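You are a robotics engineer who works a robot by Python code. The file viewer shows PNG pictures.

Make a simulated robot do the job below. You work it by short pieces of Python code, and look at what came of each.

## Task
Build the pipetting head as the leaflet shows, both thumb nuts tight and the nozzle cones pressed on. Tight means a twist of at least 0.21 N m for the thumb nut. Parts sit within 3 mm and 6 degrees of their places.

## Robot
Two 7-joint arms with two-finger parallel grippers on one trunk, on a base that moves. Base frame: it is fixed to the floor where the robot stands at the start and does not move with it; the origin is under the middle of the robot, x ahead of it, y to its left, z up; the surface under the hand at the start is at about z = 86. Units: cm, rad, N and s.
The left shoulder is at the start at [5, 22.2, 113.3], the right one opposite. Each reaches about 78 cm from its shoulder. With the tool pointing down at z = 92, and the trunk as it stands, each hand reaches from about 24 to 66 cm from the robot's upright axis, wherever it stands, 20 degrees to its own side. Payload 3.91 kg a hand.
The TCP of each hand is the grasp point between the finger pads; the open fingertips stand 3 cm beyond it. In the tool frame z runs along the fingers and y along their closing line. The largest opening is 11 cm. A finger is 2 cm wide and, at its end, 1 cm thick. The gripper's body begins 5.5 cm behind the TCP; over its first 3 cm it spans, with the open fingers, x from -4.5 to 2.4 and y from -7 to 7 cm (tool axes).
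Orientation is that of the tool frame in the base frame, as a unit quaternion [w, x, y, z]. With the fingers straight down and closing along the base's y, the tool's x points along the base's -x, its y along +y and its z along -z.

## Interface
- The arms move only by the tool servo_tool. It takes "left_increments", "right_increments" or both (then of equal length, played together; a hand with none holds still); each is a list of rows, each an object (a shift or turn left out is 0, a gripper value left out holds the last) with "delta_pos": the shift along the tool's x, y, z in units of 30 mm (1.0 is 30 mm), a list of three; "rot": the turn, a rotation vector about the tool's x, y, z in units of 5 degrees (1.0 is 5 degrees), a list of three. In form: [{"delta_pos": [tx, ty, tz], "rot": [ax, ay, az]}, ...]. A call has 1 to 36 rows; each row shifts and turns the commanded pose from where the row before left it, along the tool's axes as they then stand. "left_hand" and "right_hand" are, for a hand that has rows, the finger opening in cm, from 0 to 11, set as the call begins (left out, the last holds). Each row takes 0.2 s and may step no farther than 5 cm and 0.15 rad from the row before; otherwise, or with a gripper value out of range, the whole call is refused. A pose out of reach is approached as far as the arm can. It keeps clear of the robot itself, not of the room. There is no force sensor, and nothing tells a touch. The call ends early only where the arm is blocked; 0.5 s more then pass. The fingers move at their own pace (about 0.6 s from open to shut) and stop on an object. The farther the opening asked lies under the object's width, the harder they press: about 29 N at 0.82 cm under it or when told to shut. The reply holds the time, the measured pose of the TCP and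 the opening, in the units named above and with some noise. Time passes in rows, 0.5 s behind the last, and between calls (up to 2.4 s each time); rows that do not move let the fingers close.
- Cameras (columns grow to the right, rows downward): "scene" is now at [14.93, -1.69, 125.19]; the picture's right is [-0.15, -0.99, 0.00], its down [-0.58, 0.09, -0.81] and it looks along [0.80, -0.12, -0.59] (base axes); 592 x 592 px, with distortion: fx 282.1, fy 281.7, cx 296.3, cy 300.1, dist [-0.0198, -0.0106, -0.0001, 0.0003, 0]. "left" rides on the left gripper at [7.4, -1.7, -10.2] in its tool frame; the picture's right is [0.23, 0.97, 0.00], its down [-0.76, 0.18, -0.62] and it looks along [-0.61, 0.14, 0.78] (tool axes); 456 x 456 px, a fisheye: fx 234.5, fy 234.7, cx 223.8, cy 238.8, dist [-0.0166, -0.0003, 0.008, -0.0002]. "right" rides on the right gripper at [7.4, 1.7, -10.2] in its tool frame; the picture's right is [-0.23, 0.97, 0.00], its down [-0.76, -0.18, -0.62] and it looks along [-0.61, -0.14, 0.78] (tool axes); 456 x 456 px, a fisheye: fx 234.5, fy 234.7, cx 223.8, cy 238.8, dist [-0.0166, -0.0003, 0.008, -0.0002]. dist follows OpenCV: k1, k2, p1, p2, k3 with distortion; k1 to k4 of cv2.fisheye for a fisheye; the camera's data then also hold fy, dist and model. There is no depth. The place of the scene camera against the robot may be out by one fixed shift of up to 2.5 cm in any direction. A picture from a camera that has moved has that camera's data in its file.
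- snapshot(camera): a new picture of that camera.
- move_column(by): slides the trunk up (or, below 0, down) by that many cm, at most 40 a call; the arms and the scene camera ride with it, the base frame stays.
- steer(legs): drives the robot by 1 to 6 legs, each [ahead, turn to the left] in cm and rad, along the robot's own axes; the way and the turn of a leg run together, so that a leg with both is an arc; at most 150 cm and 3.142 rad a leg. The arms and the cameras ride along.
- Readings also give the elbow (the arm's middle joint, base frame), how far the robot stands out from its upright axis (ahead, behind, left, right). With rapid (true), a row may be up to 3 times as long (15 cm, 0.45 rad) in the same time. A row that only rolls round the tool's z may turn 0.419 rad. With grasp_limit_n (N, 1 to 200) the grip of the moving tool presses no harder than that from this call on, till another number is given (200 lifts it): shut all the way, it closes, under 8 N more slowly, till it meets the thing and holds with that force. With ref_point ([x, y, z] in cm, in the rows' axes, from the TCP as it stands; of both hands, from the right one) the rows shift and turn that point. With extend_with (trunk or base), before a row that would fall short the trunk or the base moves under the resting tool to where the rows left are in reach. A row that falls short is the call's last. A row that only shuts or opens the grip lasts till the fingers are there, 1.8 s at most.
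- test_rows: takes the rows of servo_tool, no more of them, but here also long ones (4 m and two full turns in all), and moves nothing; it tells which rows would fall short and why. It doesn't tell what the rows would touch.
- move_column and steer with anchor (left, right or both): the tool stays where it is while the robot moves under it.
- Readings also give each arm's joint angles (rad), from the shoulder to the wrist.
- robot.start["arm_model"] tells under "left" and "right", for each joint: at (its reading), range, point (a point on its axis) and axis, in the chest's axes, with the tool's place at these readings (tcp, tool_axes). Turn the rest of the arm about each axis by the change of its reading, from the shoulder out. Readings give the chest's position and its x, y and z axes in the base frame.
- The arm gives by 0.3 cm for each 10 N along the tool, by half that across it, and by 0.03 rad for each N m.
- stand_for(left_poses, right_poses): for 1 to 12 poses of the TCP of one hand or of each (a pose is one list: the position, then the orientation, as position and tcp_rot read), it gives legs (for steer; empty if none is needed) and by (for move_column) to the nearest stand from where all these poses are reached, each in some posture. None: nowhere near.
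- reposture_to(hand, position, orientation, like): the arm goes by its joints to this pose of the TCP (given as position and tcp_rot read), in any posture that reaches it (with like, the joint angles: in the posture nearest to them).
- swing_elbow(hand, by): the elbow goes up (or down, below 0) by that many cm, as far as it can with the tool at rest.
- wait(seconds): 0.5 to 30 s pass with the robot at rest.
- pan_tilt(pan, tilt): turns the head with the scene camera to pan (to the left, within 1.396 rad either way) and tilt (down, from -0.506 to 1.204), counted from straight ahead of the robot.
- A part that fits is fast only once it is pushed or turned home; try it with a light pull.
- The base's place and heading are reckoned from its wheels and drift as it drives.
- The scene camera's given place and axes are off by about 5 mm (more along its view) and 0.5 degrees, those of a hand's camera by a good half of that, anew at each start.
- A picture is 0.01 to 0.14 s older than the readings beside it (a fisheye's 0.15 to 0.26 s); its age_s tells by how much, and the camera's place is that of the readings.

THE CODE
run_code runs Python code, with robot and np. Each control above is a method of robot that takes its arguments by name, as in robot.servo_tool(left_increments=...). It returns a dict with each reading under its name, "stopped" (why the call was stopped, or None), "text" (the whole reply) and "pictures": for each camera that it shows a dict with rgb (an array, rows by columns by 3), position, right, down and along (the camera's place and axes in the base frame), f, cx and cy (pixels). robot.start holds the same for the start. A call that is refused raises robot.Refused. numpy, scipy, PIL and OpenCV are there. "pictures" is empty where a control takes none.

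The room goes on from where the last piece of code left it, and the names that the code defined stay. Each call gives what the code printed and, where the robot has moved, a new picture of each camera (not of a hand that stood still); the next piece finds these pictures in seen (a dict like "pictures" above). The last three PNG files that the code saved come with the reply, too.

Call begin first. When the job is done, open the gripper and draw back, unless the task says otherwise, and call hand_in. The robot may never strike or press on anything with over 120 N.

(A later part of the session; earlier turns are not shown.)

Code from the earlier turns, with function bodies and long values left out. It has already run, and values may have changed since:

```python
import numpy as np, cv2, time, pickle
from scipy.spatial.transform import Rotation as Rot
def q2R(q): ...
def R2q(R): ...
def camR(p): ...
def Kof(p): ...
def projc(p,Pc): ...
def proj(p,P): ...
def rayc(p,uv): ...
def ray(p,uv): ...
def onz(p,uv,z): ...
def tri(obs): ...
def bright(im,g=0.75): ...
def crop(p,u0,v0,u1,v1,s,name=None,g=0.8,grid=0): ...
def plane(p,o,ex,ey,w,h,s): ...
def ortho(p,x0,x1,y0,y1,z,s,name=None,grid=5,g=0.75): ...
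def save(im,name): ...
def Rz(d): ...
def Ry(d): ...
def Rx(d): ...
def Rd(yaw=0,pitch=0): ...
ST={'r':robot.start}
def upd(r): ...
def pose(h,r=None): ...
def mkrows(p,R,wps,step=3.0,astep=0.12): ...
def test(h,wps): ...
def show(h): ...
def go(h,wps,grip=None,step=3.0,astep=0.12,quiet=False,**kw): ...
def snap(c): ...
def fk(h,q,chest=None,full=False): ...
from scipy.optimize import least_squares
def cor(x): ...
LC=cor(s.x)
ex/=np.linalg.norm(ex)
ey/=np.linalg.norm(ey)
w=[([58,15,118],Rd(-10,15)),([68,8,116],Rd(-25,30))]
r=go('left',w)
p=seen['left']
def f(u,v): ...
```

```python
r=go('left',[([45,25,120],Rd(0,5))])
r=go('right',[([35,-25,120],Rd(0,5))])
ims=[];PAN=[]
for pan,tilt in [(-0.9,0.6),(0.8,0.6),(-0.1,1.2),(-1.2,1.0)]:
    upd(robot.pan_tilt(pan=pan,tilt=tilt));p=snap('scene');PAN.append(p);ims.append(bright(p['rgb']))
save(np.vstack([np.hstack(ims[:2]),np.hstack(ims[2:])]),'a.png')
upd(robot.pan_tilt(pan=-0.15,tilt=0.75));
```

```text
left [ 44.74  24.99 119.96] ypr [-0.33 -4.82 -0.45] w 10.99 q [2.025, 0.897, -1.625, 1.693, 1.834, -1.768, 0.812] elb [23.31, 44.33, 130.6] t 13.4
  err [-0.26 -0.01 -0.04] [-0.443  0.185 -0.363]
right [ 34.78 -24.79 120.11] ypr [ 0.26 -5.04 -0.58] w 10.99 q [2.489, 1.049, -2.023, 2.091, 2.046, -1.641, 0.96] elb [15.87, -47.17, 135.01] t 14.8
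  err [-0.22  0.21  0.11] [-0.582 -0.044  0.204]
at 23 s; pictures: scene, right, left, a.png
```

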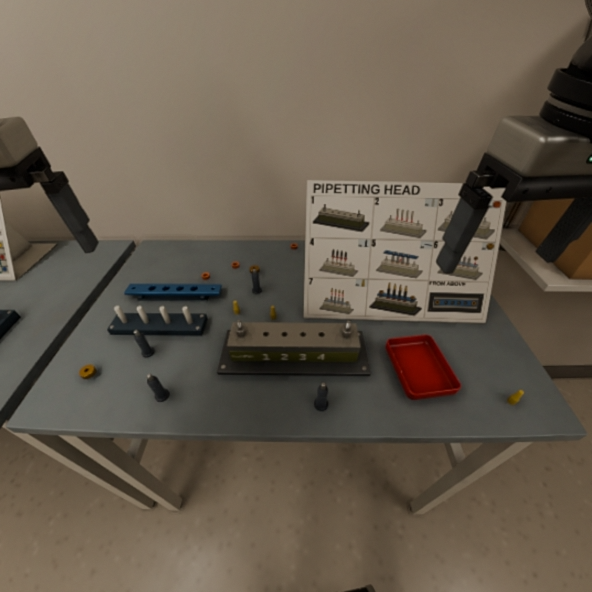

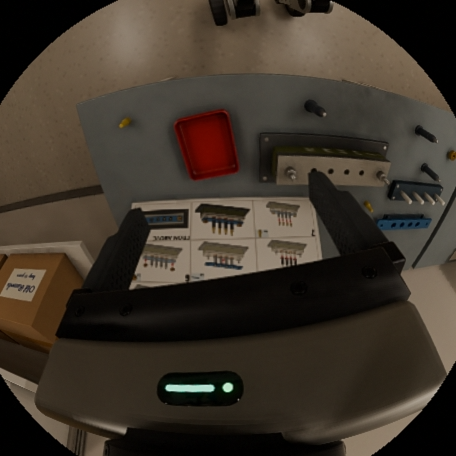

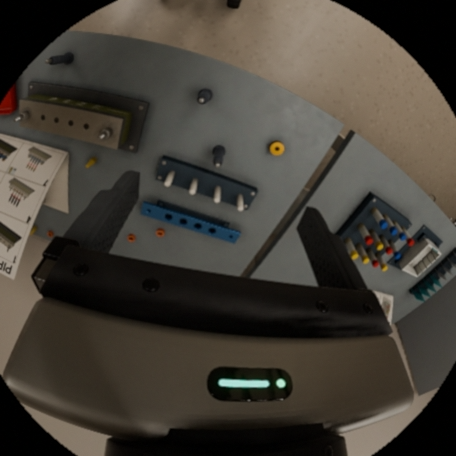

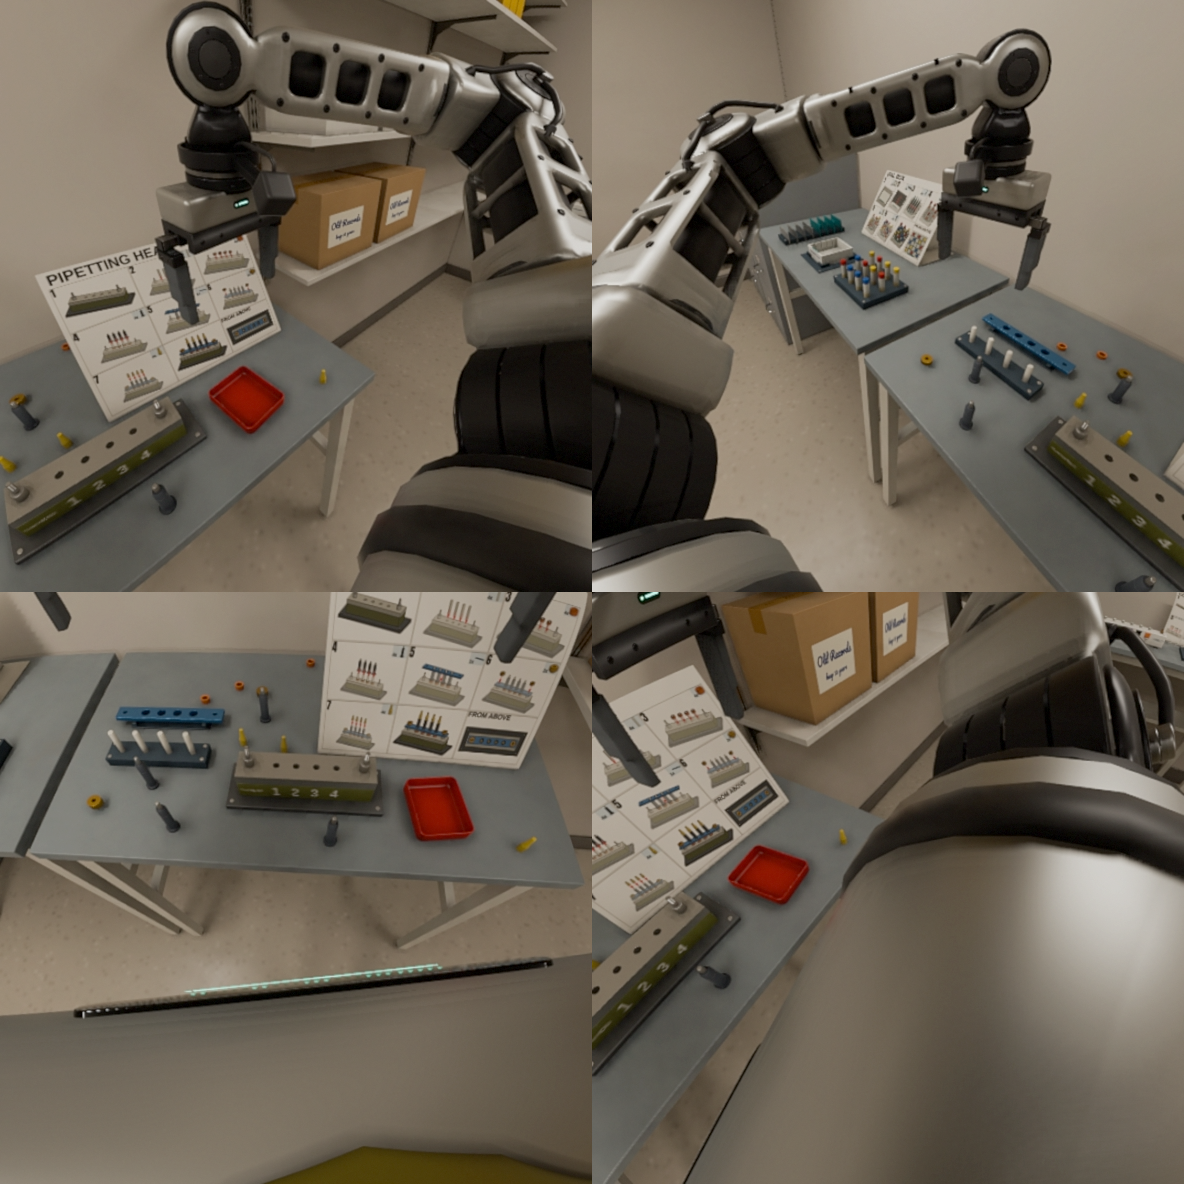

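```python
w=[([52,22,116],Rd(-80,0)),([48,20,112],Rd(-155,10))]
test('left',w)
r=go('left',w)
BODY=[snap('left')]
crop(np.ascontiguousarray(BODY[0]['rgb'][::-1,::-1]),0,150,456,456,3,'a.png')
for i in range(6):
    r=upd(robot.wait(seconds=0.5));print(r['left_position'],r['left_tcp_rot'],r['left_joint angles'],r['chest position'],r['robot x, y, heading'],r['stands out'])
r=robot.snapshot(camera='left');print(r['text'],r.keys())
```

```text
every row is in reach
left [ 47.83  19.96 112.13] ypr [-154.69   -9.7    -0.3 ] w 10.99 q [1.7, 0.689, -1.499, 1.449, 1.813, -1.799, -1.902] elb [29.13, 39.39, 126.17] t 28.4
  err [-0.17 -0.04  0.13] [ 0.393 -0.151  0.257]
[47.84, 19.95, 112.14] [0.016, 0.972, 0.218, -0.084] [1.7, 0.689, -1.499, 1.447, 1.815, -1.799, -1.899] [-0.02, -0.02, 122.53] [-0.18, -0.13, -0.0] [58.0, 29.3, 46.1, 54.1]
[47.84, 19.95, 112.14] [0.016, 0.972, 0.218, -0.084] [1.7, 0.689, -1.499, 1.447, 1.813, -1.799, -1.899] [-0.02, -0.02, 122.53] [-0.18, -0.13, -0.0] [58.0, 29.3, 46.1, 54.1]
[47.84, 19.95, 112.14] [0.016, 0.972, 0.219, -0.084] [1.7, 0.689, -1.499, 1.447, 1.813, -1.799, -1.899] [-0.02, -0.02, 122.53] [-0.18, -0.13, -0.0] [58.0, 29.3, 46.1, 54.1]
[47.84, 19.96, 112.14] [0.016, 0.972, 0.219, -0.084] [1.7, 0.689, -1.499, 1.447, 1.813, -1.799, -1.899] [-0.02, -0.02, 122.53] [-0.18, -0.13, -0.0] [58.0, 29.3, 46.1, 54.1]
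[47.84, 19.96, 112.14] [0.016, 0.972, 0.219, -0.084] [1.7, 0.689, -1.499, 1.447, 1.813, -1.799, -1.899] [-0.02, -0.02, 122.53] [-0.18, -0.13, -0.0] [58.0, 29.3, 46.1, 54.1]
[47.84, 19.96, 112.14] [0.016, 0.972, 0.219, -0.084] [1.7, 0.689, -1.499, 1.447, 1.813, -1.799, -1.899] [-0.02, -0.02, 122.53] [-0.18, -0.13, -0.0] [58.0, 29.3, 46.1, 54.1]
taken dict_keys(['stopped', 'text', 'taken', 'pictures'])
at 31 s; pictures: scene, left, a.png
```

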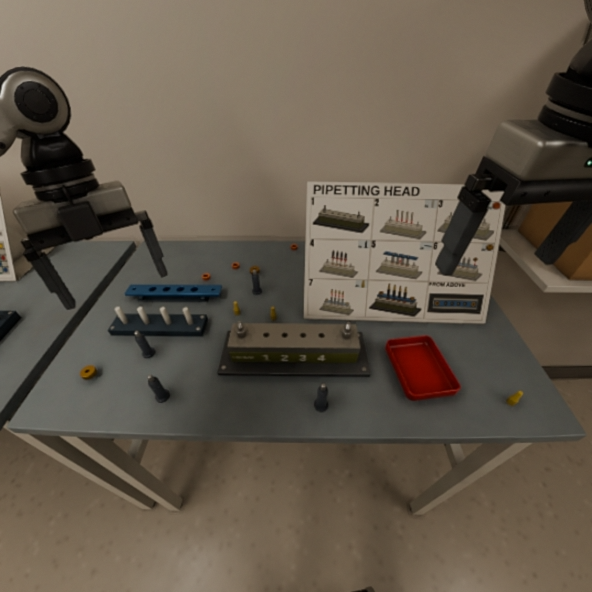

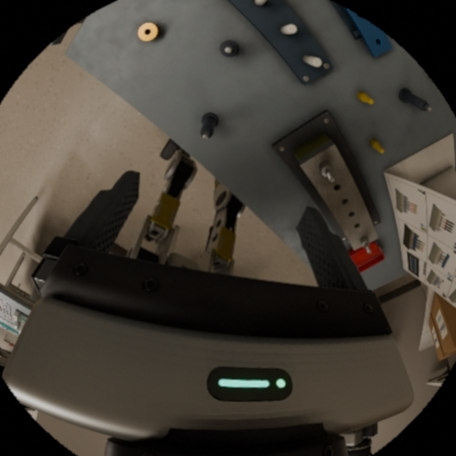

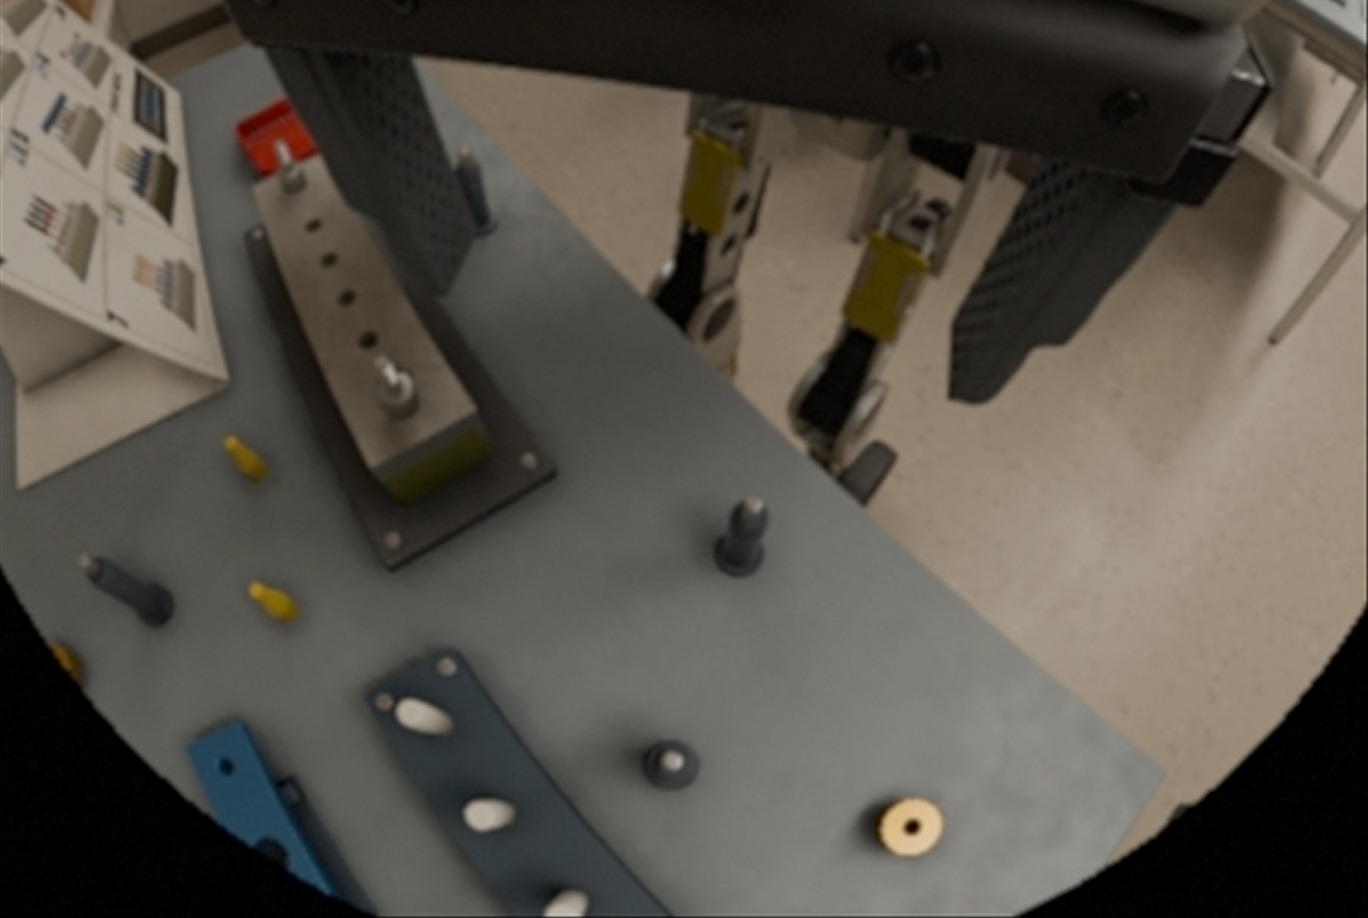

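```python
w=[([36,32,112],Rd(-135,35))]
test('left',w)
r=go('left',w)
BODY.append(snap('left'))
crop(np.ascontiguousarray(BODY[-1]['rgb'][::-1,::-1]),0,150,456,456,3,'a.png')
save(bright(np.hstack([plane(BODY[-1],[50,y,130],[-1,0,0],[0,0,-1],90,130,7) for y in (12,0)])),'b.png')
```

```text
every row is in reach
left [ 36.21  31.97 111.8 ] ypr [-135.4   -35.14    0.44] w 10.99 q [1.613, 1.22, -1.459, 1.637, 2.199, -1.899, -1.794] elb [17.09, 49.79, 122.97] t 33.1
  err [ 0.21 -0.03 -0.2 ] [-0.354 -0.158 -0.145]
at 33 s; pictures: scene, left, a.png, b.png
```

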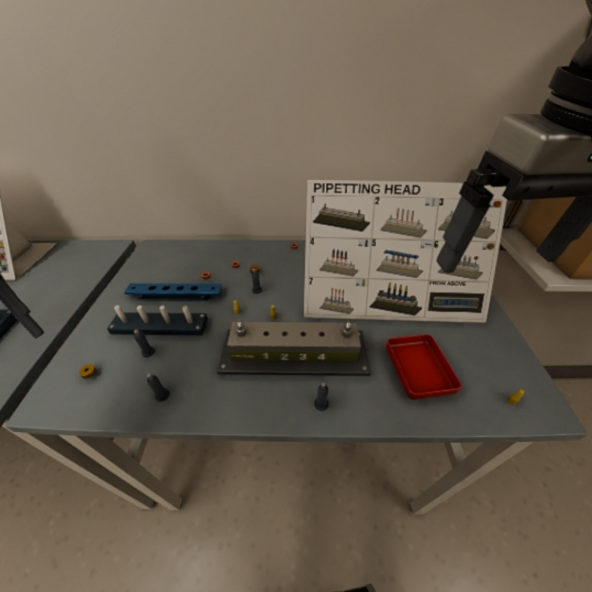

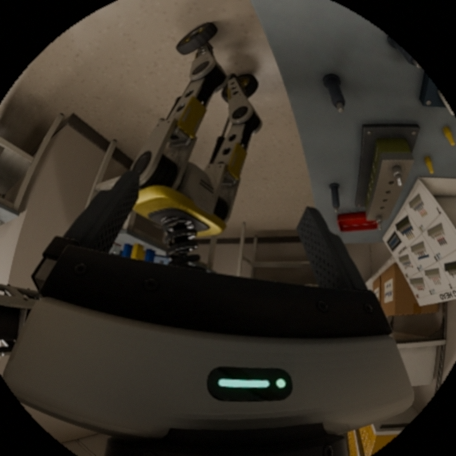

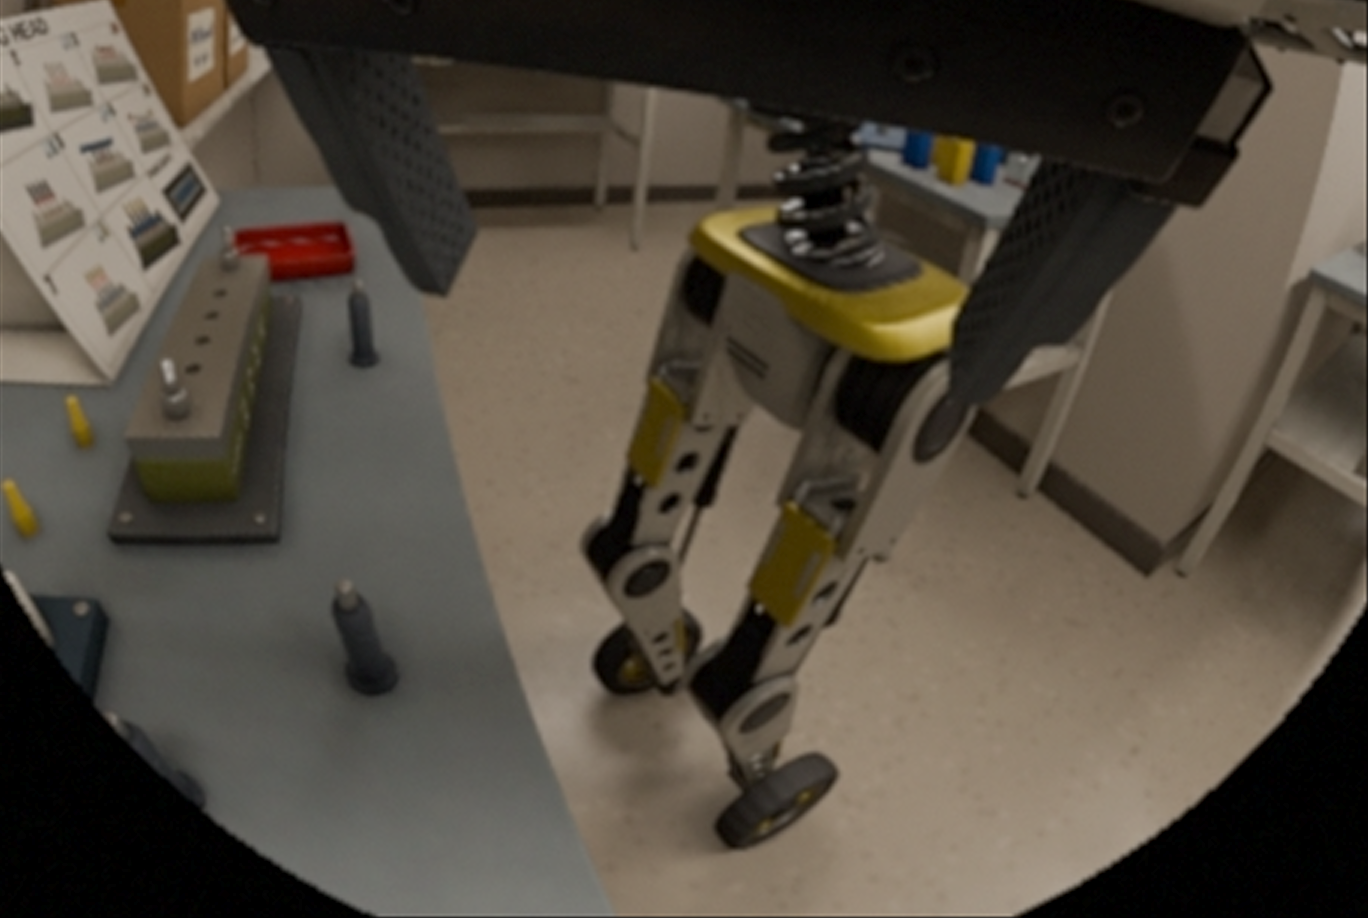

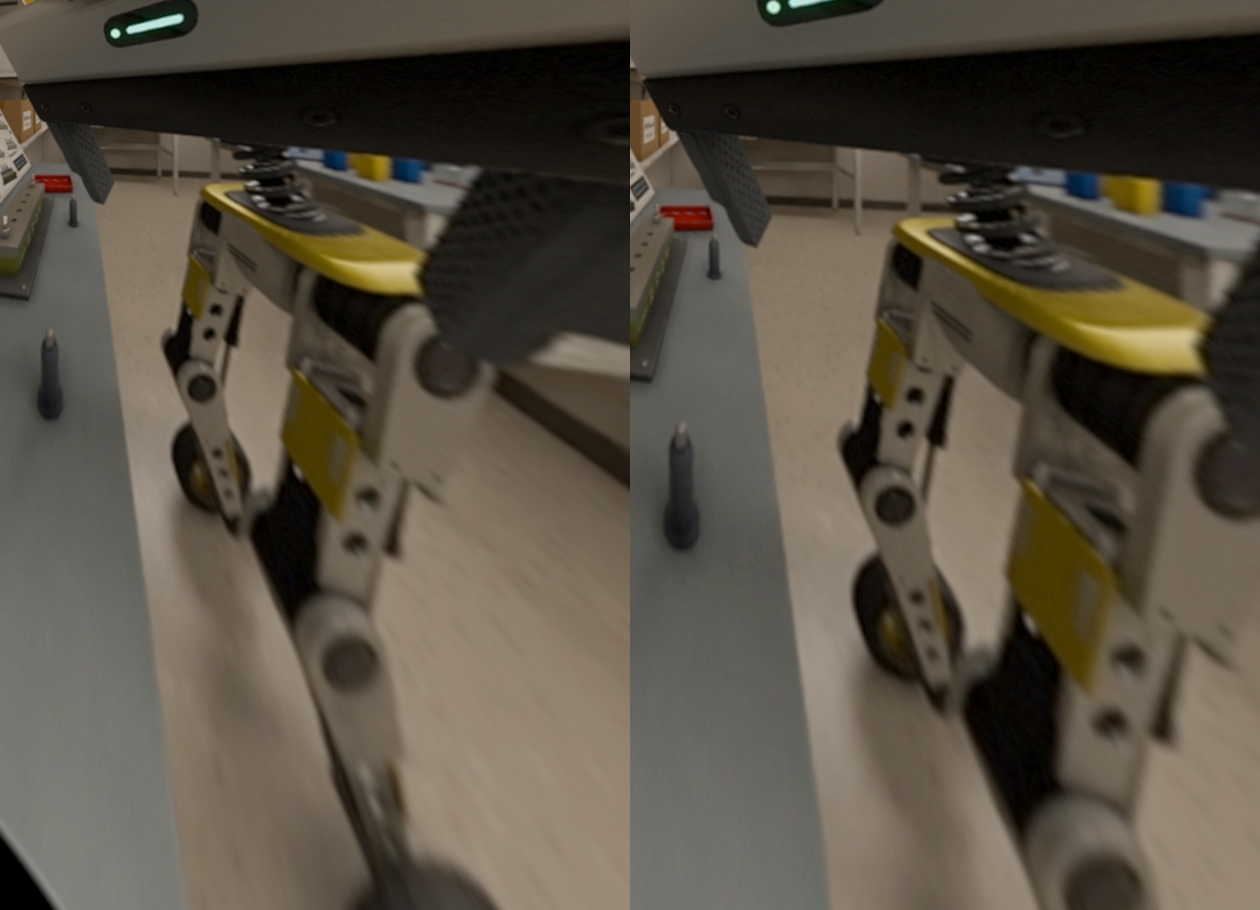

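```python
r=go('left',[([45,18,114],Rd(-70,0)),([50,2,106],Rd(-10,0))])
def shot(h,n=2):
    upd(robot.wait(seconds=0.5))
    ps=[snap(h) for _ in range(n)]
    p=dict(ps[-1]);p['rgb']=np.mean([q['rgb'].astype(float) for q in ps],0).round().astype(np.uint8)
    p['h']=h;p['tp'],p['tR']=pose(h);p['w']=ST['r'][h+'_grip_width'];p['q']=ST['r'][h+'_joint angles'];p['raw']={k:p[k] for k in('position','right','down','along')}
    return p
CAL=[shot('left')]
p=CAL[0];print(p['tp'],(p['position']-p['tp'])@p['tR'],p['tR'].T@camR(p))
crop(p,0,0,456,280,3,'a.png',grid=20)
```

```text
left [ 49.91   2.19 105.92] ypr [-9.52  0.48  0.19] w 10.99 q [1.752, 0.195, -1.756, 1.272, 1.789, -1.492, 0.883] elb [34.36, 26.03, 126.71] t 37.6
  err [-0.09  0.19 -0.08] [0.268 0.436 0.482]
[ 49.91   2.21 105.96] [  7.21   -1.664 -10.39 ] [[ 0.227 -0.762 -0.606]
 [ 0.974  0.177  0.142]
 [-0.001 -0.623  0.782]]
at 38 s; pictures: scene, left, a.png
```

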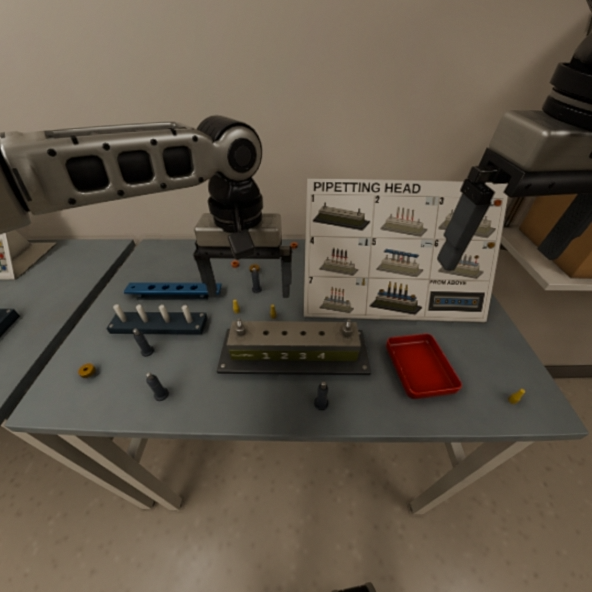

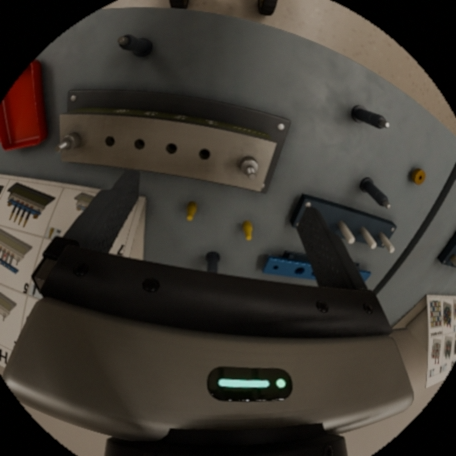

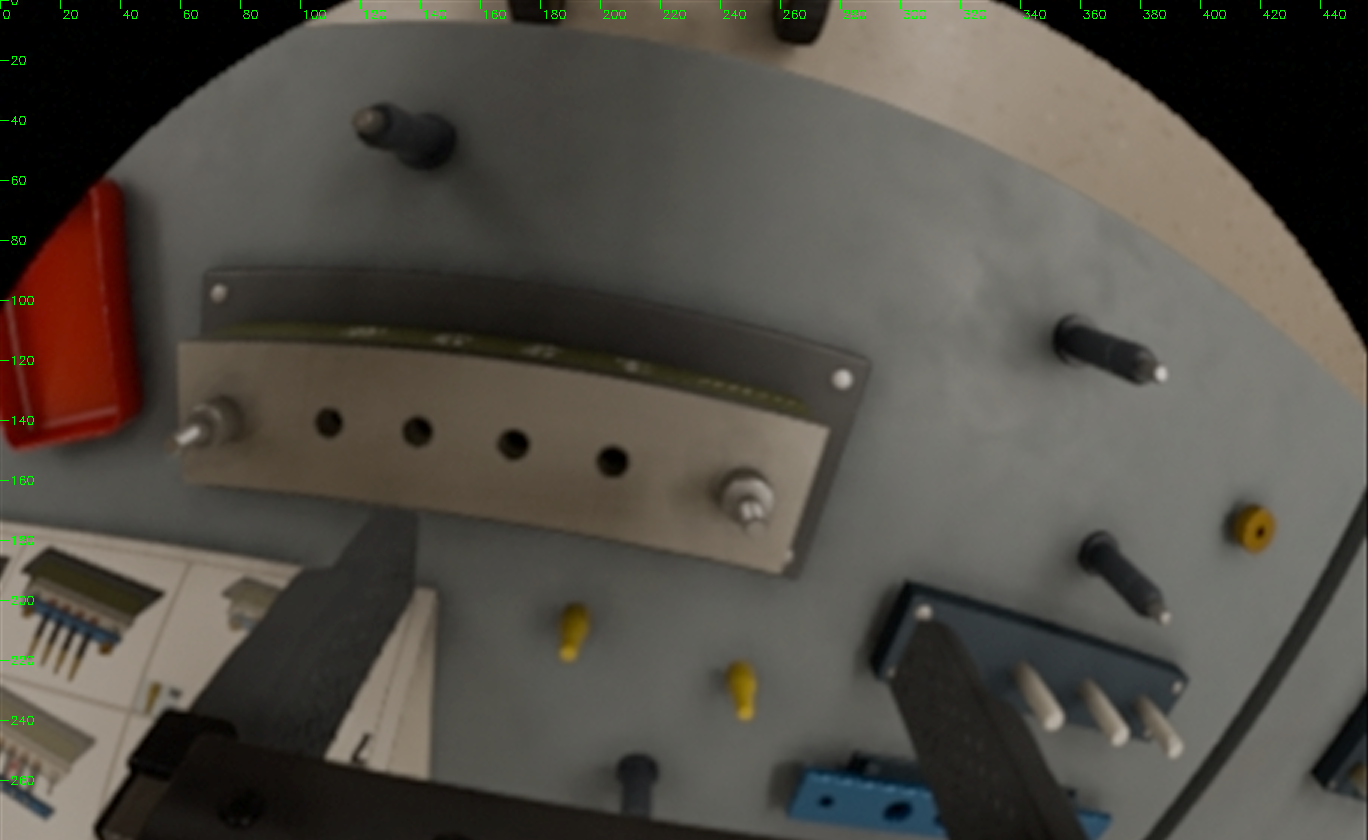

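```python
PL=[([54,-3,104],Rd(-10,0)),([57,-3,104],Rd(-10,22)),([49,-3,104],Rd(-10,-14)),([53,-5,105],Rx(-15)@Rd(-10,0)),([53,2,105],Rx(15)@Rd(-10,0)),([53,0,104],Rd(30,0)),([51,0,104],Rd(75,0)),([53,-4,112],Rd(20,5)),
([52,-7,104],Rd(-50,0)),([51,-7,104],Rd(-100,0)),([51,-10,104],Rd(-100,20)),([49,-5,104],Rd(-150,0)),([48,-4,105],Rd(-190,0)),([50,-5,112],Rd(-120,0))]
test('left',PL)
for w in PL:
    r=go('left',[w],quiet=True)
    if r['stopped']:break
    CAL.append(shot('left'));p=CAL[-1];print(p['tp']-w[0],np.degrees(Rot.from_matrix(p['tR']@w[1].T).as_rotvec()),(p['position']-p['tp'])@p['tR'],'short' in r['text'])
def sheet(ims,n):
    ims=list(ims)
    while len(ims)%n: ims.append(np.zeros_like(ims[0]))
    return np.vstack([np.hstack(ims[i:i+n]) for i in range(0,len(ims),n)])
save(bright(sheet([p['rgb'][:290] for p in CAL],4)),'a.png')
```

```text
every row is in reach
[-0.24 -0.21 -0.08] [ 0.104 -0.124  0.13 ] [  7.337  -1.744 -10.477] False
[0.25 0.28 0.09] [-0.111  0.134 -0.193] [  7.157  -1.748 -10.296] False
[ 0.05 -0.25 -0.15] [-0.431 -0.126 -0.005] [  7.393  -1.809 -10.301] False
[-0.05 -0.04  0.14] [ 0.6    0.196 -0.206] [  7.282  -1.733 -10.339] False
[-0.03  0.34 -0.12] [-0.266 -0.383  0.115] [  7.388  -1.811 -10.421] False
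[-0.03 -0.22 -0.15] [-0.059  0.221  0.128] [  7.175  -1.664 -10.444] False
[ 0.08 -0.08  0.4 ] [0.182 0.14  0.046] [  7.405  -1.797 -10.234] False
[ 0.11  0.19 -0.08] [-0.188 -0.043  0.293] [  7.372  -1.676 -10.353] False
[-0.18 -0.09 -0.06] [ 0.     0.    -0.414] [  7.383  -1.694 -10.34 ] False
[ 0.02  0.1  -0.11] [ 0.074 -0.088 -0.066] [  7.378  -1.425 -10.411] False
[-0.05  0.12 -0.12] [ 0.033 -0.138 -0.113] [  7.199  -1.699 -10.531] False
[ 0.06 -0.17  0.28] [0.081 0.14  0.269] [  7.408  -1.633 -10.276] False
[ 0.13  0.07 -0.21] [-0.114  0.01  -0.098] [  7.198  -1.718 -10.432] False
[-0.06 -0.07  0.06] [-0.057  0.099  0.001] [  7.225  -1.686 -10.301] False
at 69 s; pictures: scene, left, a.png
```

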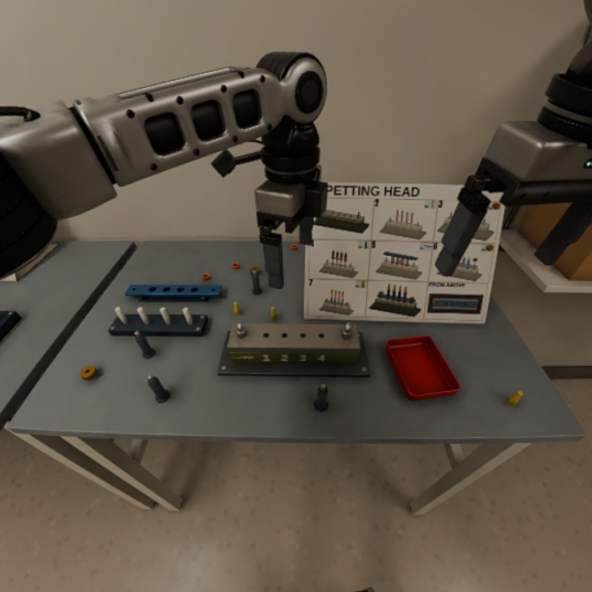

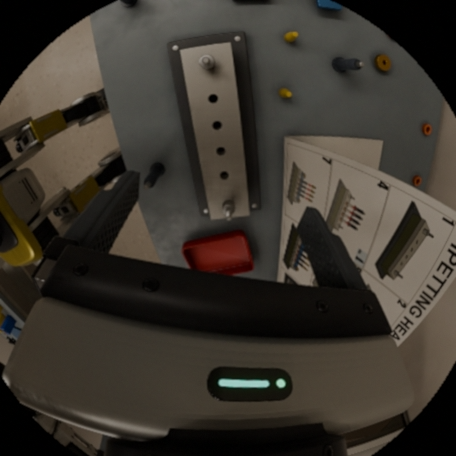

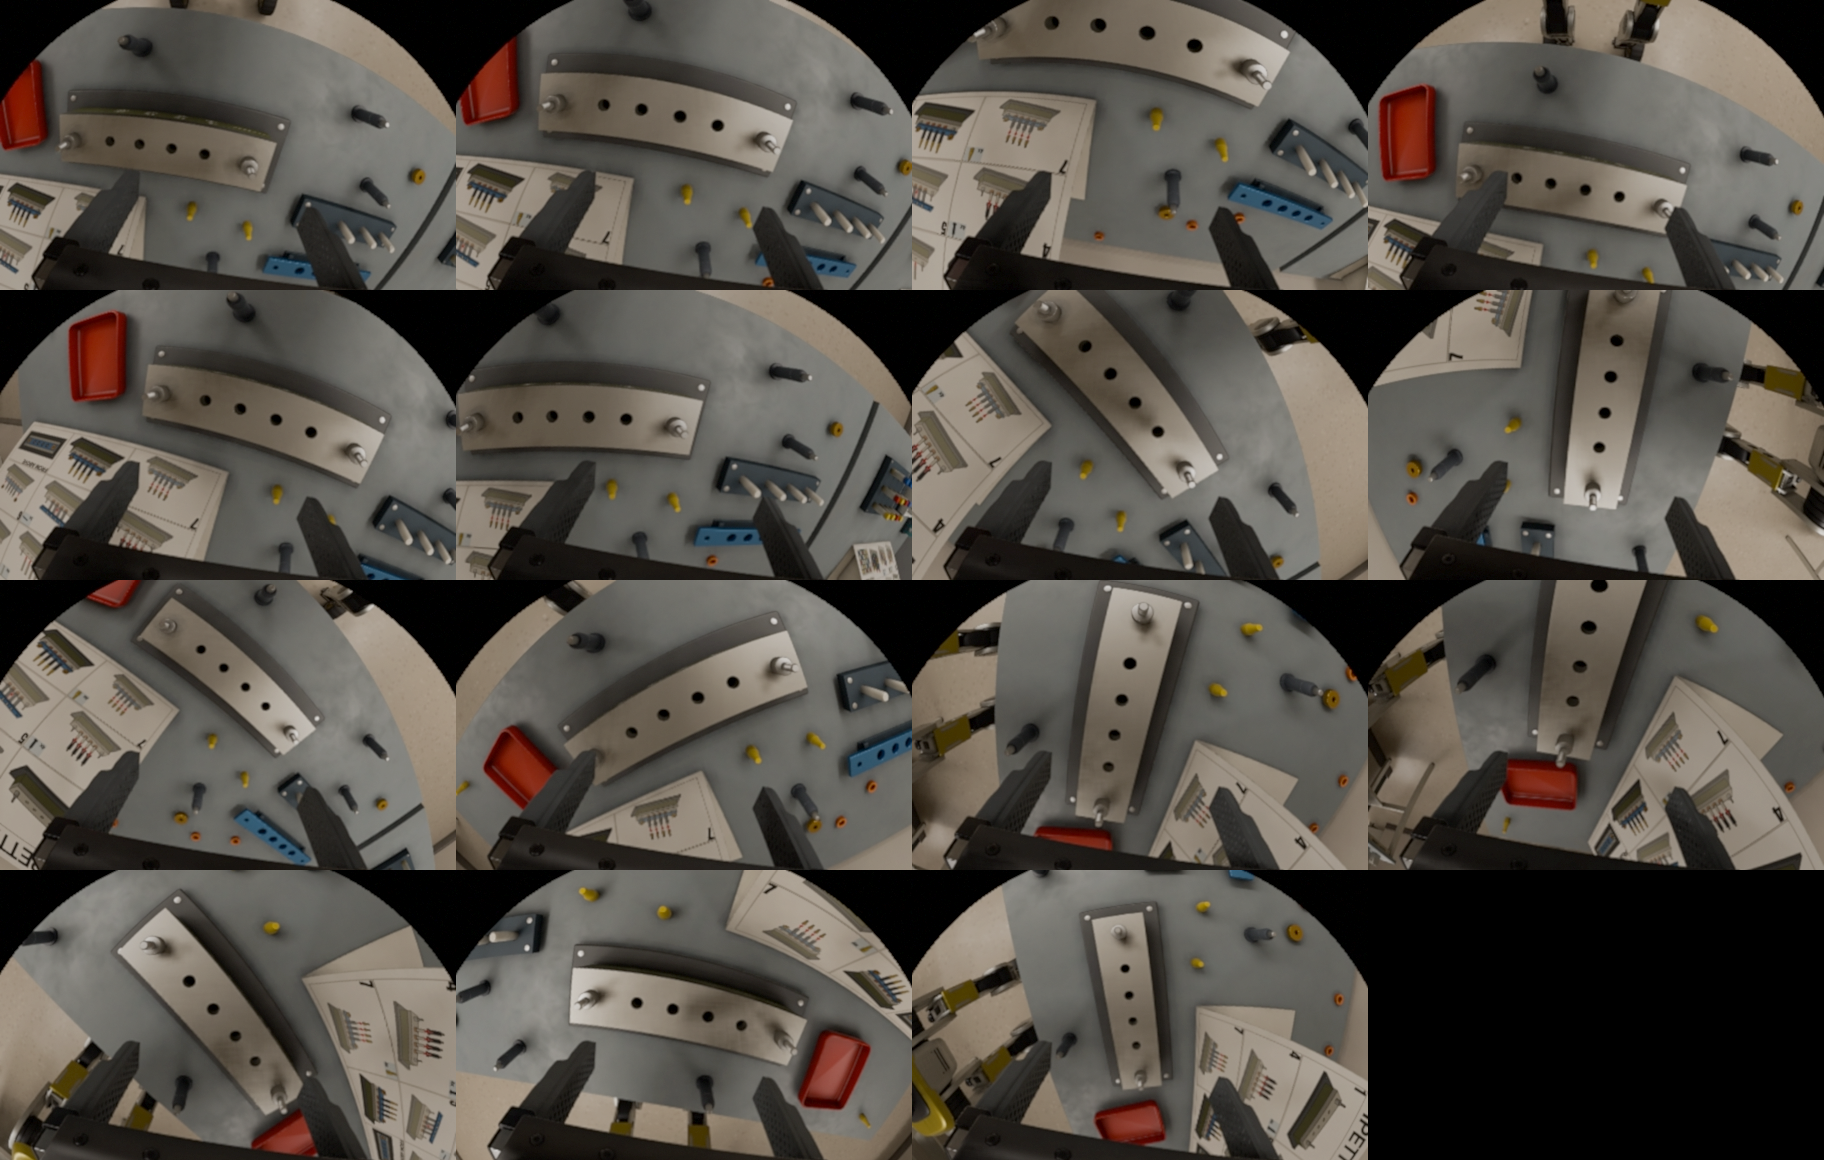

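```python
lib4=r'''
def patch(p,C,half=1.5,s=30):
    return plane(p,[C[0]+half,C[1]+half,C[2]],[0,-1,0],[-1,0,0],2*half,2*half,s)
def blob(p,C,half=1.1,dark=True,s=30,rmin=0.2,rmax=0.9):
    "centre of a dark/bright disc in the level plane near C -> pixel, radius"
    C=np.array(C,float)
    for it in range(3):
        g=patch(p,C,half,s).astype(float).mean(2)
        if not dark:g=-g
        n=g.shape[0];yy,xx=np.mgrid[:n,:n];rr=np.hypot(xx-half*s,yy-half*s)/s
        bg=np.median(g[(rr>half*0.85)&(rr<half)]);fg=np.percentile(g[rr<half*0.8],6)
        if bg-fg<15:return None
        m=((g<(bg+fg)/2)&(rr<half)).astype(np.uint8)
        k,lab,st,cen=cv2.connectedComponentsWithStats(m)
        if k<2:return None
        j=1+np.argmax(st[1:,4]);r=np.sqrt(st[j,4]/np.pi)/s
        C=np.array([C[0]+half-cen[j][1]/s,C[1]+half-cen[j][0]/s,C[2]])
    if not rmin<r<rmax:return None
    d=np.hypot(xx-cen[j][0],yy-cen[j][1])[lab==j].max()/s
    if d>r*1.3:return None
    return proj(p,C)[0],r,C
'''
open('lib4.py','w').write(lib4); exec(lib4)
c=CAL
H0=[tri([(c[0],a),(c[1],b),(c[14],d),(c[13],e)]) for a,b,d,e in zip([(204,154),(171,148),(139,143.5),(109.5,141)],[(717-456,126),(680-456,116.5),(641.5-456,109),(604-456,104.5)],[(1125-912,968-870),(1129-912,995-870),(1132-912,1021-870),(1136-912,1045-870)],[(637-456,1003-870),(673-456,1009-870),(708-456,1017-870),(741-456,1026-870)])]
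for h in H0:print(h)
H0=np.array([h[0] for h in H0])
SC0=[tri([(c[0],(281,126.5)),(c[14],(1087-912,917-870)),(c[1],(790-456,106))])[0],tri([(c[0],(73,97.5)),(c[14],(1118-912,1082-870)),(c[1],(554-456,62))])[0],
 tri([(c[13],(581-456,954-870)),(c[14],(1149-912,908-870)),(c[10],(1187-912,605-580))])[0],tri([(c[13],(801-456,1002-870)),(c[14],(1166-912,1077-870)),(c[10],(1131-912,809-580))])[0]]
print(np.array(SC0))
OBS=[]
for i,p in enumerate(CAL):
    for j,X in enumerate(list(H0)+SC0):
        b=blob(p,X,1.1 if j<4 else 0.8,j<4)
        if b: OBS.append((i,j,b[0],b[1]))
print(len(OBS),np.median([o[3] for o in OBS if o[1]<4]))
def ba(CAL,OBS,X0,mode):
    def cam(p,x):
        if mode=='cam': Rc=camR(p['raw']);return p['raw']['position']+Rc@x[:3],Rc@Rot.from_rotvec(x[3:6]).as_matrix()
        Rc=p['tR']@RT0;return p['tp']+p['tR']@PT0+Rc@x[:3],Rc@Rot.from_rotvec(x[3:6]).as_matrix()
    def res(x):
        X=x[6:].reshape(-1,3);cs=[cam(p,x) for p in CAL]
        return np.concatenate([projc(CAL[i],(X[j]-cs[i][0])@cs[i][1])[0]-uv for i,j,uv,_ in OBS])
    s=least_squares(res,np.r_[np.zeros(6),np.ravel(X0)],loss='soft_l1',f_scale=0.5);return s
PT0=np.mean([(p['position']-p['tp'])@p['tR'] for p in CAL],0);RT0=Rot.from_matrix([p['tR'].T@camR(p) for p in CAL]).mean().as_matrix()
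print(PT0,np.std([(p['position']-p['tp'])@p['tR'] for p in CAL],0),np.degrees(np.std([Rot.from_matrix(RT0.T@p['tR'].T@camR(p)).as_rotvec() for p in CAL],0)))
for mode in('cam','tcp'):
    s=ba(CAL,OBS,list(H0)+SC0,mode);print(mode,'rms',np.sqrt(np.mean(s.fun**2)),'med',np.median(abs(s.fun)),'dpos tool',RT0@s.x[:3],PT0+RT0@s.x[:3],np.degrees(s.x[3:6]));print(s.x[6:].reshape(-1,3))
```

```text
(array([50.251,  0.297, 92.206]), array([0.064, 0.206, 0.072, 0.201]))
(array([49.637, -3.261, 92.125]), array([0.072, 0.162, 0.049, 0.189]))
(array([48.984, -6.81 , 92.191]), array([0.09 , 0.181, 0.09 , 0.209]))
(array([ 48.419, -10.323,  92.301]), array([0.086, 0.215, 0.094, 0.194]))
[[ 47.277   9.352  87.425]
 [ 42.722 -18.219  87.178]
 [ 55.758   7.835  88.035]
 [ 51.223 -19.995  86.175]]
93 0.5793445357455627
[  7.301  -1.7   -10.37 ] [0.093 0.09  0.08 ] [0.069 0.088 0.084]
cam rms 0.8749651481287001 med 0.4572598596377304 dpos tool [-0.016  0.043 -0.074] [  7.285  -1.657 -10.444] [-0.229  0.268 -0.004]
[[ 50.304   0.329  92.008]
 [ 49.701  -3.258  92.033]
 [ 49.106  -6.844  92.068]
 [ 48.515 -10.433  92.087]
 [ 47.39    9.577  86.744]
 [ 42.804 -18.118  87.237]
 [ 55.943   8.064  86.862]
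 [ 51.274 -19.471  87.179]]
tcp rms 0.5555800050697469 med 0.25909981586136155 dpos tool [-0.057 -0.007  0.14 ] [  7.243  -1.707 -10.23 ] [-0.116  0.317  0.201]
[[ 50.28    0.322  91.897]
 [ 49.678  -3.255  91.871]
 [ 49.082  -6.836  91.845]
 [ 48.483 -10.424  91.846]
 [ 47.386   9.467  86.883]
 [ 42.734 -18.164  86.776]
 [ 55.937   8.199  86.429]
 [ 51.206 -20.106  86.012]]
at 69 s; pictures: none, as the robot has not moved
```

```python
s=ba(CAL,OBS,list(H0)+SC0,'tcp')
e=s.fun.reshape(-1,2)
for i in range(len(CAL)):
    print(i,[(o[1],tuple(np.round(x,1).tolist())) for o,x in zip(OBS,e) if o[0]==i])
```

```text
0 [(0, (-0.1, -0.3)), (1, (-0.1, -0.1)), (2, (0.2, -0.1)), (3, (0.1, -0.1)), (4, (-0.3, -0.1)), (5, (-0.1, 0.2))]
1 [(0, (0.7, -0.1)), (1, (0.6, -0.1)), (2, (0.7, -0.2)), (3, (0.8, -0.2)), (4, (0.4, 0.1)), (5, (0.6, -0.3))]
2 [(0, (-1.3, 0.1)), (1, (-1.4, 0.1)), (2, (-1.1, 0.2)), (3, (-1.0, 0.3)), (4, (-0.9, -0.0))]
3 [(0, (-0.2, -0.1)), (1, (-0.0, -0.2)), (2, (-0.3, -0.2)), (3, (-0.1, 0.0)), (4, (-0.3, 0.0)), (5, (-0.2, 0.1))]
4 [(0, (0.4, -0.6)), (1, (0.4, -0.6)), (2, (0.6, -0.5)), (3, (0.7, -0.5)), (4, (-0.1, -0.6)), (5, (0.6, -0.3))]
5 [(0, (-0.8, -0.2)), (1, (-0.8, -0.3)), (2, (-0.8, -0.2)), (3, (-0.7, -0.1)), (4, (-0.6, -0.4)), (5, (-0.4, 0.0)), (6, (-0.0, 0.9))]
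6 [(0, (0.3, 0.8)), (1, (0.2, 0.1)), (2, (-0.1, -0.0)), (3, (-0.2, -0.3)), (4, (0.3, 0.6))]
7 [(0, (-0.5, 0.9)), (1, (-0.6, 1.2)), (2, (-0.8, 1.5)), (3, (-0.9, 1.7)), (4, (0.1, 0.5)), (6, (0.4, -0.0))]
8 [(0, (0.2, 0.1)), (1, (0.3, 0.1)), (2, (0.3, -0.1)), (3, (0.3, -0.3)), (4, (0.0, 0.3)), (5, (0.2, -0.5))]
9 [(0, (-0.2, -0.2)), (1, (-0.1, -0.4)), (2, (-0.1, -0.6)), (3, (-0.1, -0.7)), (4, (-0.2, 0.0)), (5, (0.1, -0.6))]
10 [(0, (0.7, 0.7)), (1, (0.7, 0.7)), (2, (0.7, 0.6)), (3, (0.6, 0.6)), (4, (0.5, 0.3)), (5, (0.5, 0.4)), (6, (-0.2, 0.2)), (7, (-0.2, 0.4))]
11 [(1, (0.8, 0.6)), (2, (1.0, 0.6)), (3, (0.9, 0.7)), (5, (0.8, 0.4)), (7, (0.3, -0.1))]
12 [(0, (0.4, -0.2)), (1, (0.1, -0.2)), (2, (-0.0, -0.4)), (3, (-0.2, -0.4)), (4, (-3.7, -0.8)), (6, (0.4, 0.1)), (7, (-0.5, -0.3))]
13 [(0, (-0.1, 0.2)), (1, (-0.2, 0.2)), (2, (-0.2, 0.4)), (3, (-0.4, 0.2)), (6, (-0.1, -0.2)), (7, (-0.0, 0.0))]
14 [(0, (-0.2, -0.2)), (1, (-0.1, -0.1)), (2, (0.0, 0.0)), (3, (0.1, 0.0)), (4, (-0.2, -0.3)), (5, (0.1, 0.1)), (6, (-0.6, -0.9)), (7, (0.1, 0.3))]
at 69 s; pictures: none, as the robot has not moved
```

```python
OB=[o for o,x in zip(OBS,e) if np.abs(x).max()<2.5 and o[1]<6]
def T(p,R):
    M=np.eye(4);M[:3,:3]=R;M[:3,3]=p;return M
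def Tv(x): return T(x[:3],Rot.from_rotvec(x[3:6]).as_matrix())
TC0=T(PT0,RT0)
meas=[T(p['tp'],p['tR']) for p in CAL]
camm=[T(p['raw']['position'],camR(p['raw']))@np.linalg.inv(TC0) for p in CAL]
fkm=[T(*fk('left',p['q'],(np.array([0,0,122.5]),np.eye(3)))) for p in CAL]
def chain(x):
    c=[meas[0]@Tv(x)]
    for k,w in enumerate(PL): c.append(c[-1]@np.linalg.inv(meas[k])@T(np.array(w[0],float),w[1]))
    return c
ch=chain(np.zeros(6))
for k in range(len(CAL)): print(k,'meas-cmd',(meas[k]-ch[k])[:3,3],np.degrees(Rot.from_matrix(meas[k][:3,:3]@ch[k][:3,:3].T).as_rotvec()),'cam-meas',(camm[k]-meas[k])[:3,3],'fk-meas',(fkm[k]-meas[k])[:3,3])
def ba2(getT,nx=0):
    def res(x):
        X=x[6+nx:].reshape(-1,3);Ts=[M@TC0@Tv(x[:6]) for M in getT(x[6:6+nx])]
        return np.concatenate([projc(CAL[i],(X[j]-Ts[i][:3,3])@Ts[i][:3,:3])[0]-uv for i,j,uv,_ in OB])
    s=least_squares(res,np.r_[np.zeros(6+nx),np.ravel(list(H0)+SC0[:2])]);print('rms',np.sqrt(np.mean(s.fun**2)),(TC0@Tv(s.x[:6]))[:3,3],np.degrees(s.x[3:6]),s.x[6:6+nx],s.x[6+nx:9+nx]);return s
ba2(lambda x:meas);ba2(lambda x:camm);ba2(lambda x:fkm);ba2(chain,6);
```

```text
0 meas-cmd [0. 0. 0.] [0. 0. 0.] cam-meas [0.094 0.037 0.02 ] fk-meas [ 0.009 -0.014  0.426]
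1 meas-cmd [-0.24 -0.21 -0.08] [ 0.104 -0.124  0.13 ] cam-meas [-0.04  -0.021  0.11 ] fk-meas [-0.06   0.073  0.5  ]
2 meas-cmd [0.009 0.077 0.017] [-0.007  0.01  -0.063] cam-meas [ 0.146 -0.059 -0.022] fk-meas [ 0.007 -0.09   0.604]
3 meas-cmd [ 0.059 -0.164 -0.131] [-0.438 -0.116 -0.068] cam-meas [-0.115 -0.076 -0.04 ] fk-meas [ 0.02   0.037 -0.41 ]
4 meas-cmd [ 0.005 -0.2    0.03 ] [ 0.161  0.081 -0.273] cam-meas [-0.008 -0.037 -0.036] fk-meas [-0.067  0.009  0.11 ]
5 meas-cmd [ 0.008  0.141 -0.07 ] [-0.104 -0.303 -0.158] cam-meas [-0.116 -0.082  0.023] fk-meas [-0.016 -0.087  0.185]
6 meas-cmd [-0.024 -0.081 -0.216] [-0.163 -0.082 -0.029] cam-meas [0.09  0.069 0.061] fk-meas [-0.01  -0.009  0.523]
7 meas-cmd [ 0.056 -0.16   0.181] [0.018 0.058 0.018] cam-meas [ 0.083 -0.113 -0.127] fk-meas [0.051 0.157 0.11 ]
8 meas-cmd [0.175 0.028 0.098] [-0.17   0.015  0.311] cam-meas [-0.067 -0.02  -0.027] fk-meas [-0.037  0.027 -0.088]
9 meas-cmd [ 0.01  -0.091  0.048] [-0.17   0.016 -0.104] cam-meas [-0.06   0.074 -0.04 ] fk-meas [-0.017  0.068  0.491]
10 meas-cmd [ 0.03   0.01  -0.062] [-0.096 -0.072 -0.17 ] cam-meas [0.284 0.012 0.052] fk-meas [ 0.108 -0.04   0.295]
11 meas-cmd [-0.029  0.131 -0.177] [-0.063 -0.21  -0.282] cam-meas [ 0.001 -0.033  0.177] fk-meas [ 0.109 -0.035  0.292]
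12 meas-cmd [ 0.055 -0.029  0.09 ] [ 0.018 -0.07  -0.013] cam-meas [ 0.094 -0.007 -0.075] fk-meas [-0.012 -0.041  0.408]
13 meas-cmd [ 0.184  0.041 -0.121] [-0.096 -0.06  -0.112] cam-meas [-0.105  0.082  0.066] fk-meas [-0.018 -0.056 -0.269]
14 meas-cmd [ 0.114 -0.021 -0.057] [-0.153  0.04  -0.11 ] cam-meas [-0.011 -0.088 -0.062] fk-meas [ 0.027  0.074 -0.276]
rms 0.48847204731194316 [  7.222  -1.75  -10.243] [-0.09   0.422  0.234] [] [50.276  0.328 91.887]
rms 0.7847103421505854 [  7.195  -1.69  -10.453] [-0.072  0.292  0.171] [] [50.316  0.309 92.098]
rms 0.6384665480205138 [  7.418  -1.781 -10.311] [-0.732  0.301  0.265] [] [50.286  0.284 92.466]
rms 0.7615804615249027 [  7.435  -1.748 -10.172] [-0.576  0.097  0.471] [ 3.112  1.207  0.71   0.051 -0.221  0.035] [50.107  0.806 92.03 ]
at 69 s; pictures: none, as the robot has not moved
```

```python
def blend(Ts,ws):
    ws=np.array(ws,float);ws/=ws.sum()
    return T(sum(w*M[:3,3] for w,M in zip(ws,Ts)),Rot.from_matrix([M[:3,:3] for M in Ts]).mean(ws).as_matrix())
def fkz(x):
    return [T(M[:3,3]+[0,0,z-x.mean()],M[:3,:3]) for M,z in zip(fkm,x)]
s=ba2(fkz,len(CAL))
ba2(lambda x:[blend([a,b],[.72,.28]) for a,b in zip(meas,camm)])
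fk2=[T(np.r_[M[:2,3],(0.72*a[2,3]+0.28*b[2,3])],M[:3,:3]) for M,a,b in zip(fkm,meas,camm)]
ba2(lambda x:fk2)
for wf in(0.3,0.6,1.0,2): s=ba2(lambda x:[blend([a,b,c],[.72,.28,wf]) for a,b,c in zip(meas,camm,fk2)])
print(s.x[6:].reshape(-1,3))
```

```text
rms 0.27301111553894586 [  7.193  -1.77  -10.264] [-0.14   0.353  0.366] [368.874 368.83  368.717 369.641 369.029 369.128 368.97  369.028 369.419 368.766 369.019 369.039 368.587 369.516 369.706] [50.282  0.292 92.3  ]
rms 0.4523004547376531 [  7.21   -1.733 -10.304] [-0.084  0.388  0.215] [] [50.287  0.32  91.968]
rms 0.33285861410879325 [  7.215  -1.766 -10.251] [-0.19   0.349  0.316] [] [50.271  0.286 92.129]
rms 0.35273170356029193 [  7.209  -1.74  -10.292] [-0.107  0.379  0.237] [] [50.283  0.311 92.012]
rms 0.30328212145209416 [  7.209  -1.745 -10.284] [-0.122  0.374  0.251] [] [50.281  0.306 92.038]
rms 0.27375260928242706 [  7.21   -1.749 -10.278] [-0.135  0.369  0.264] [] [50.279  0.302 92.058]
rms 0.2613884276325922 [  7.211  -1.754 -10.269] [-0.153  0.362  0.281] [] [50.276  0.296 92.084]
[[ 50.276   0.296  92.084]
 [ 49.68   -3.258  92.067]
 [ 49.084  -6.819  92.044]
 [ 48.486 -10.382  92.045]
 [ 47.408   9.438  87.031]
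 [ 42.77  -18.066  87.006]]
at 69 s; pictures: none, as the robot has not moved
```

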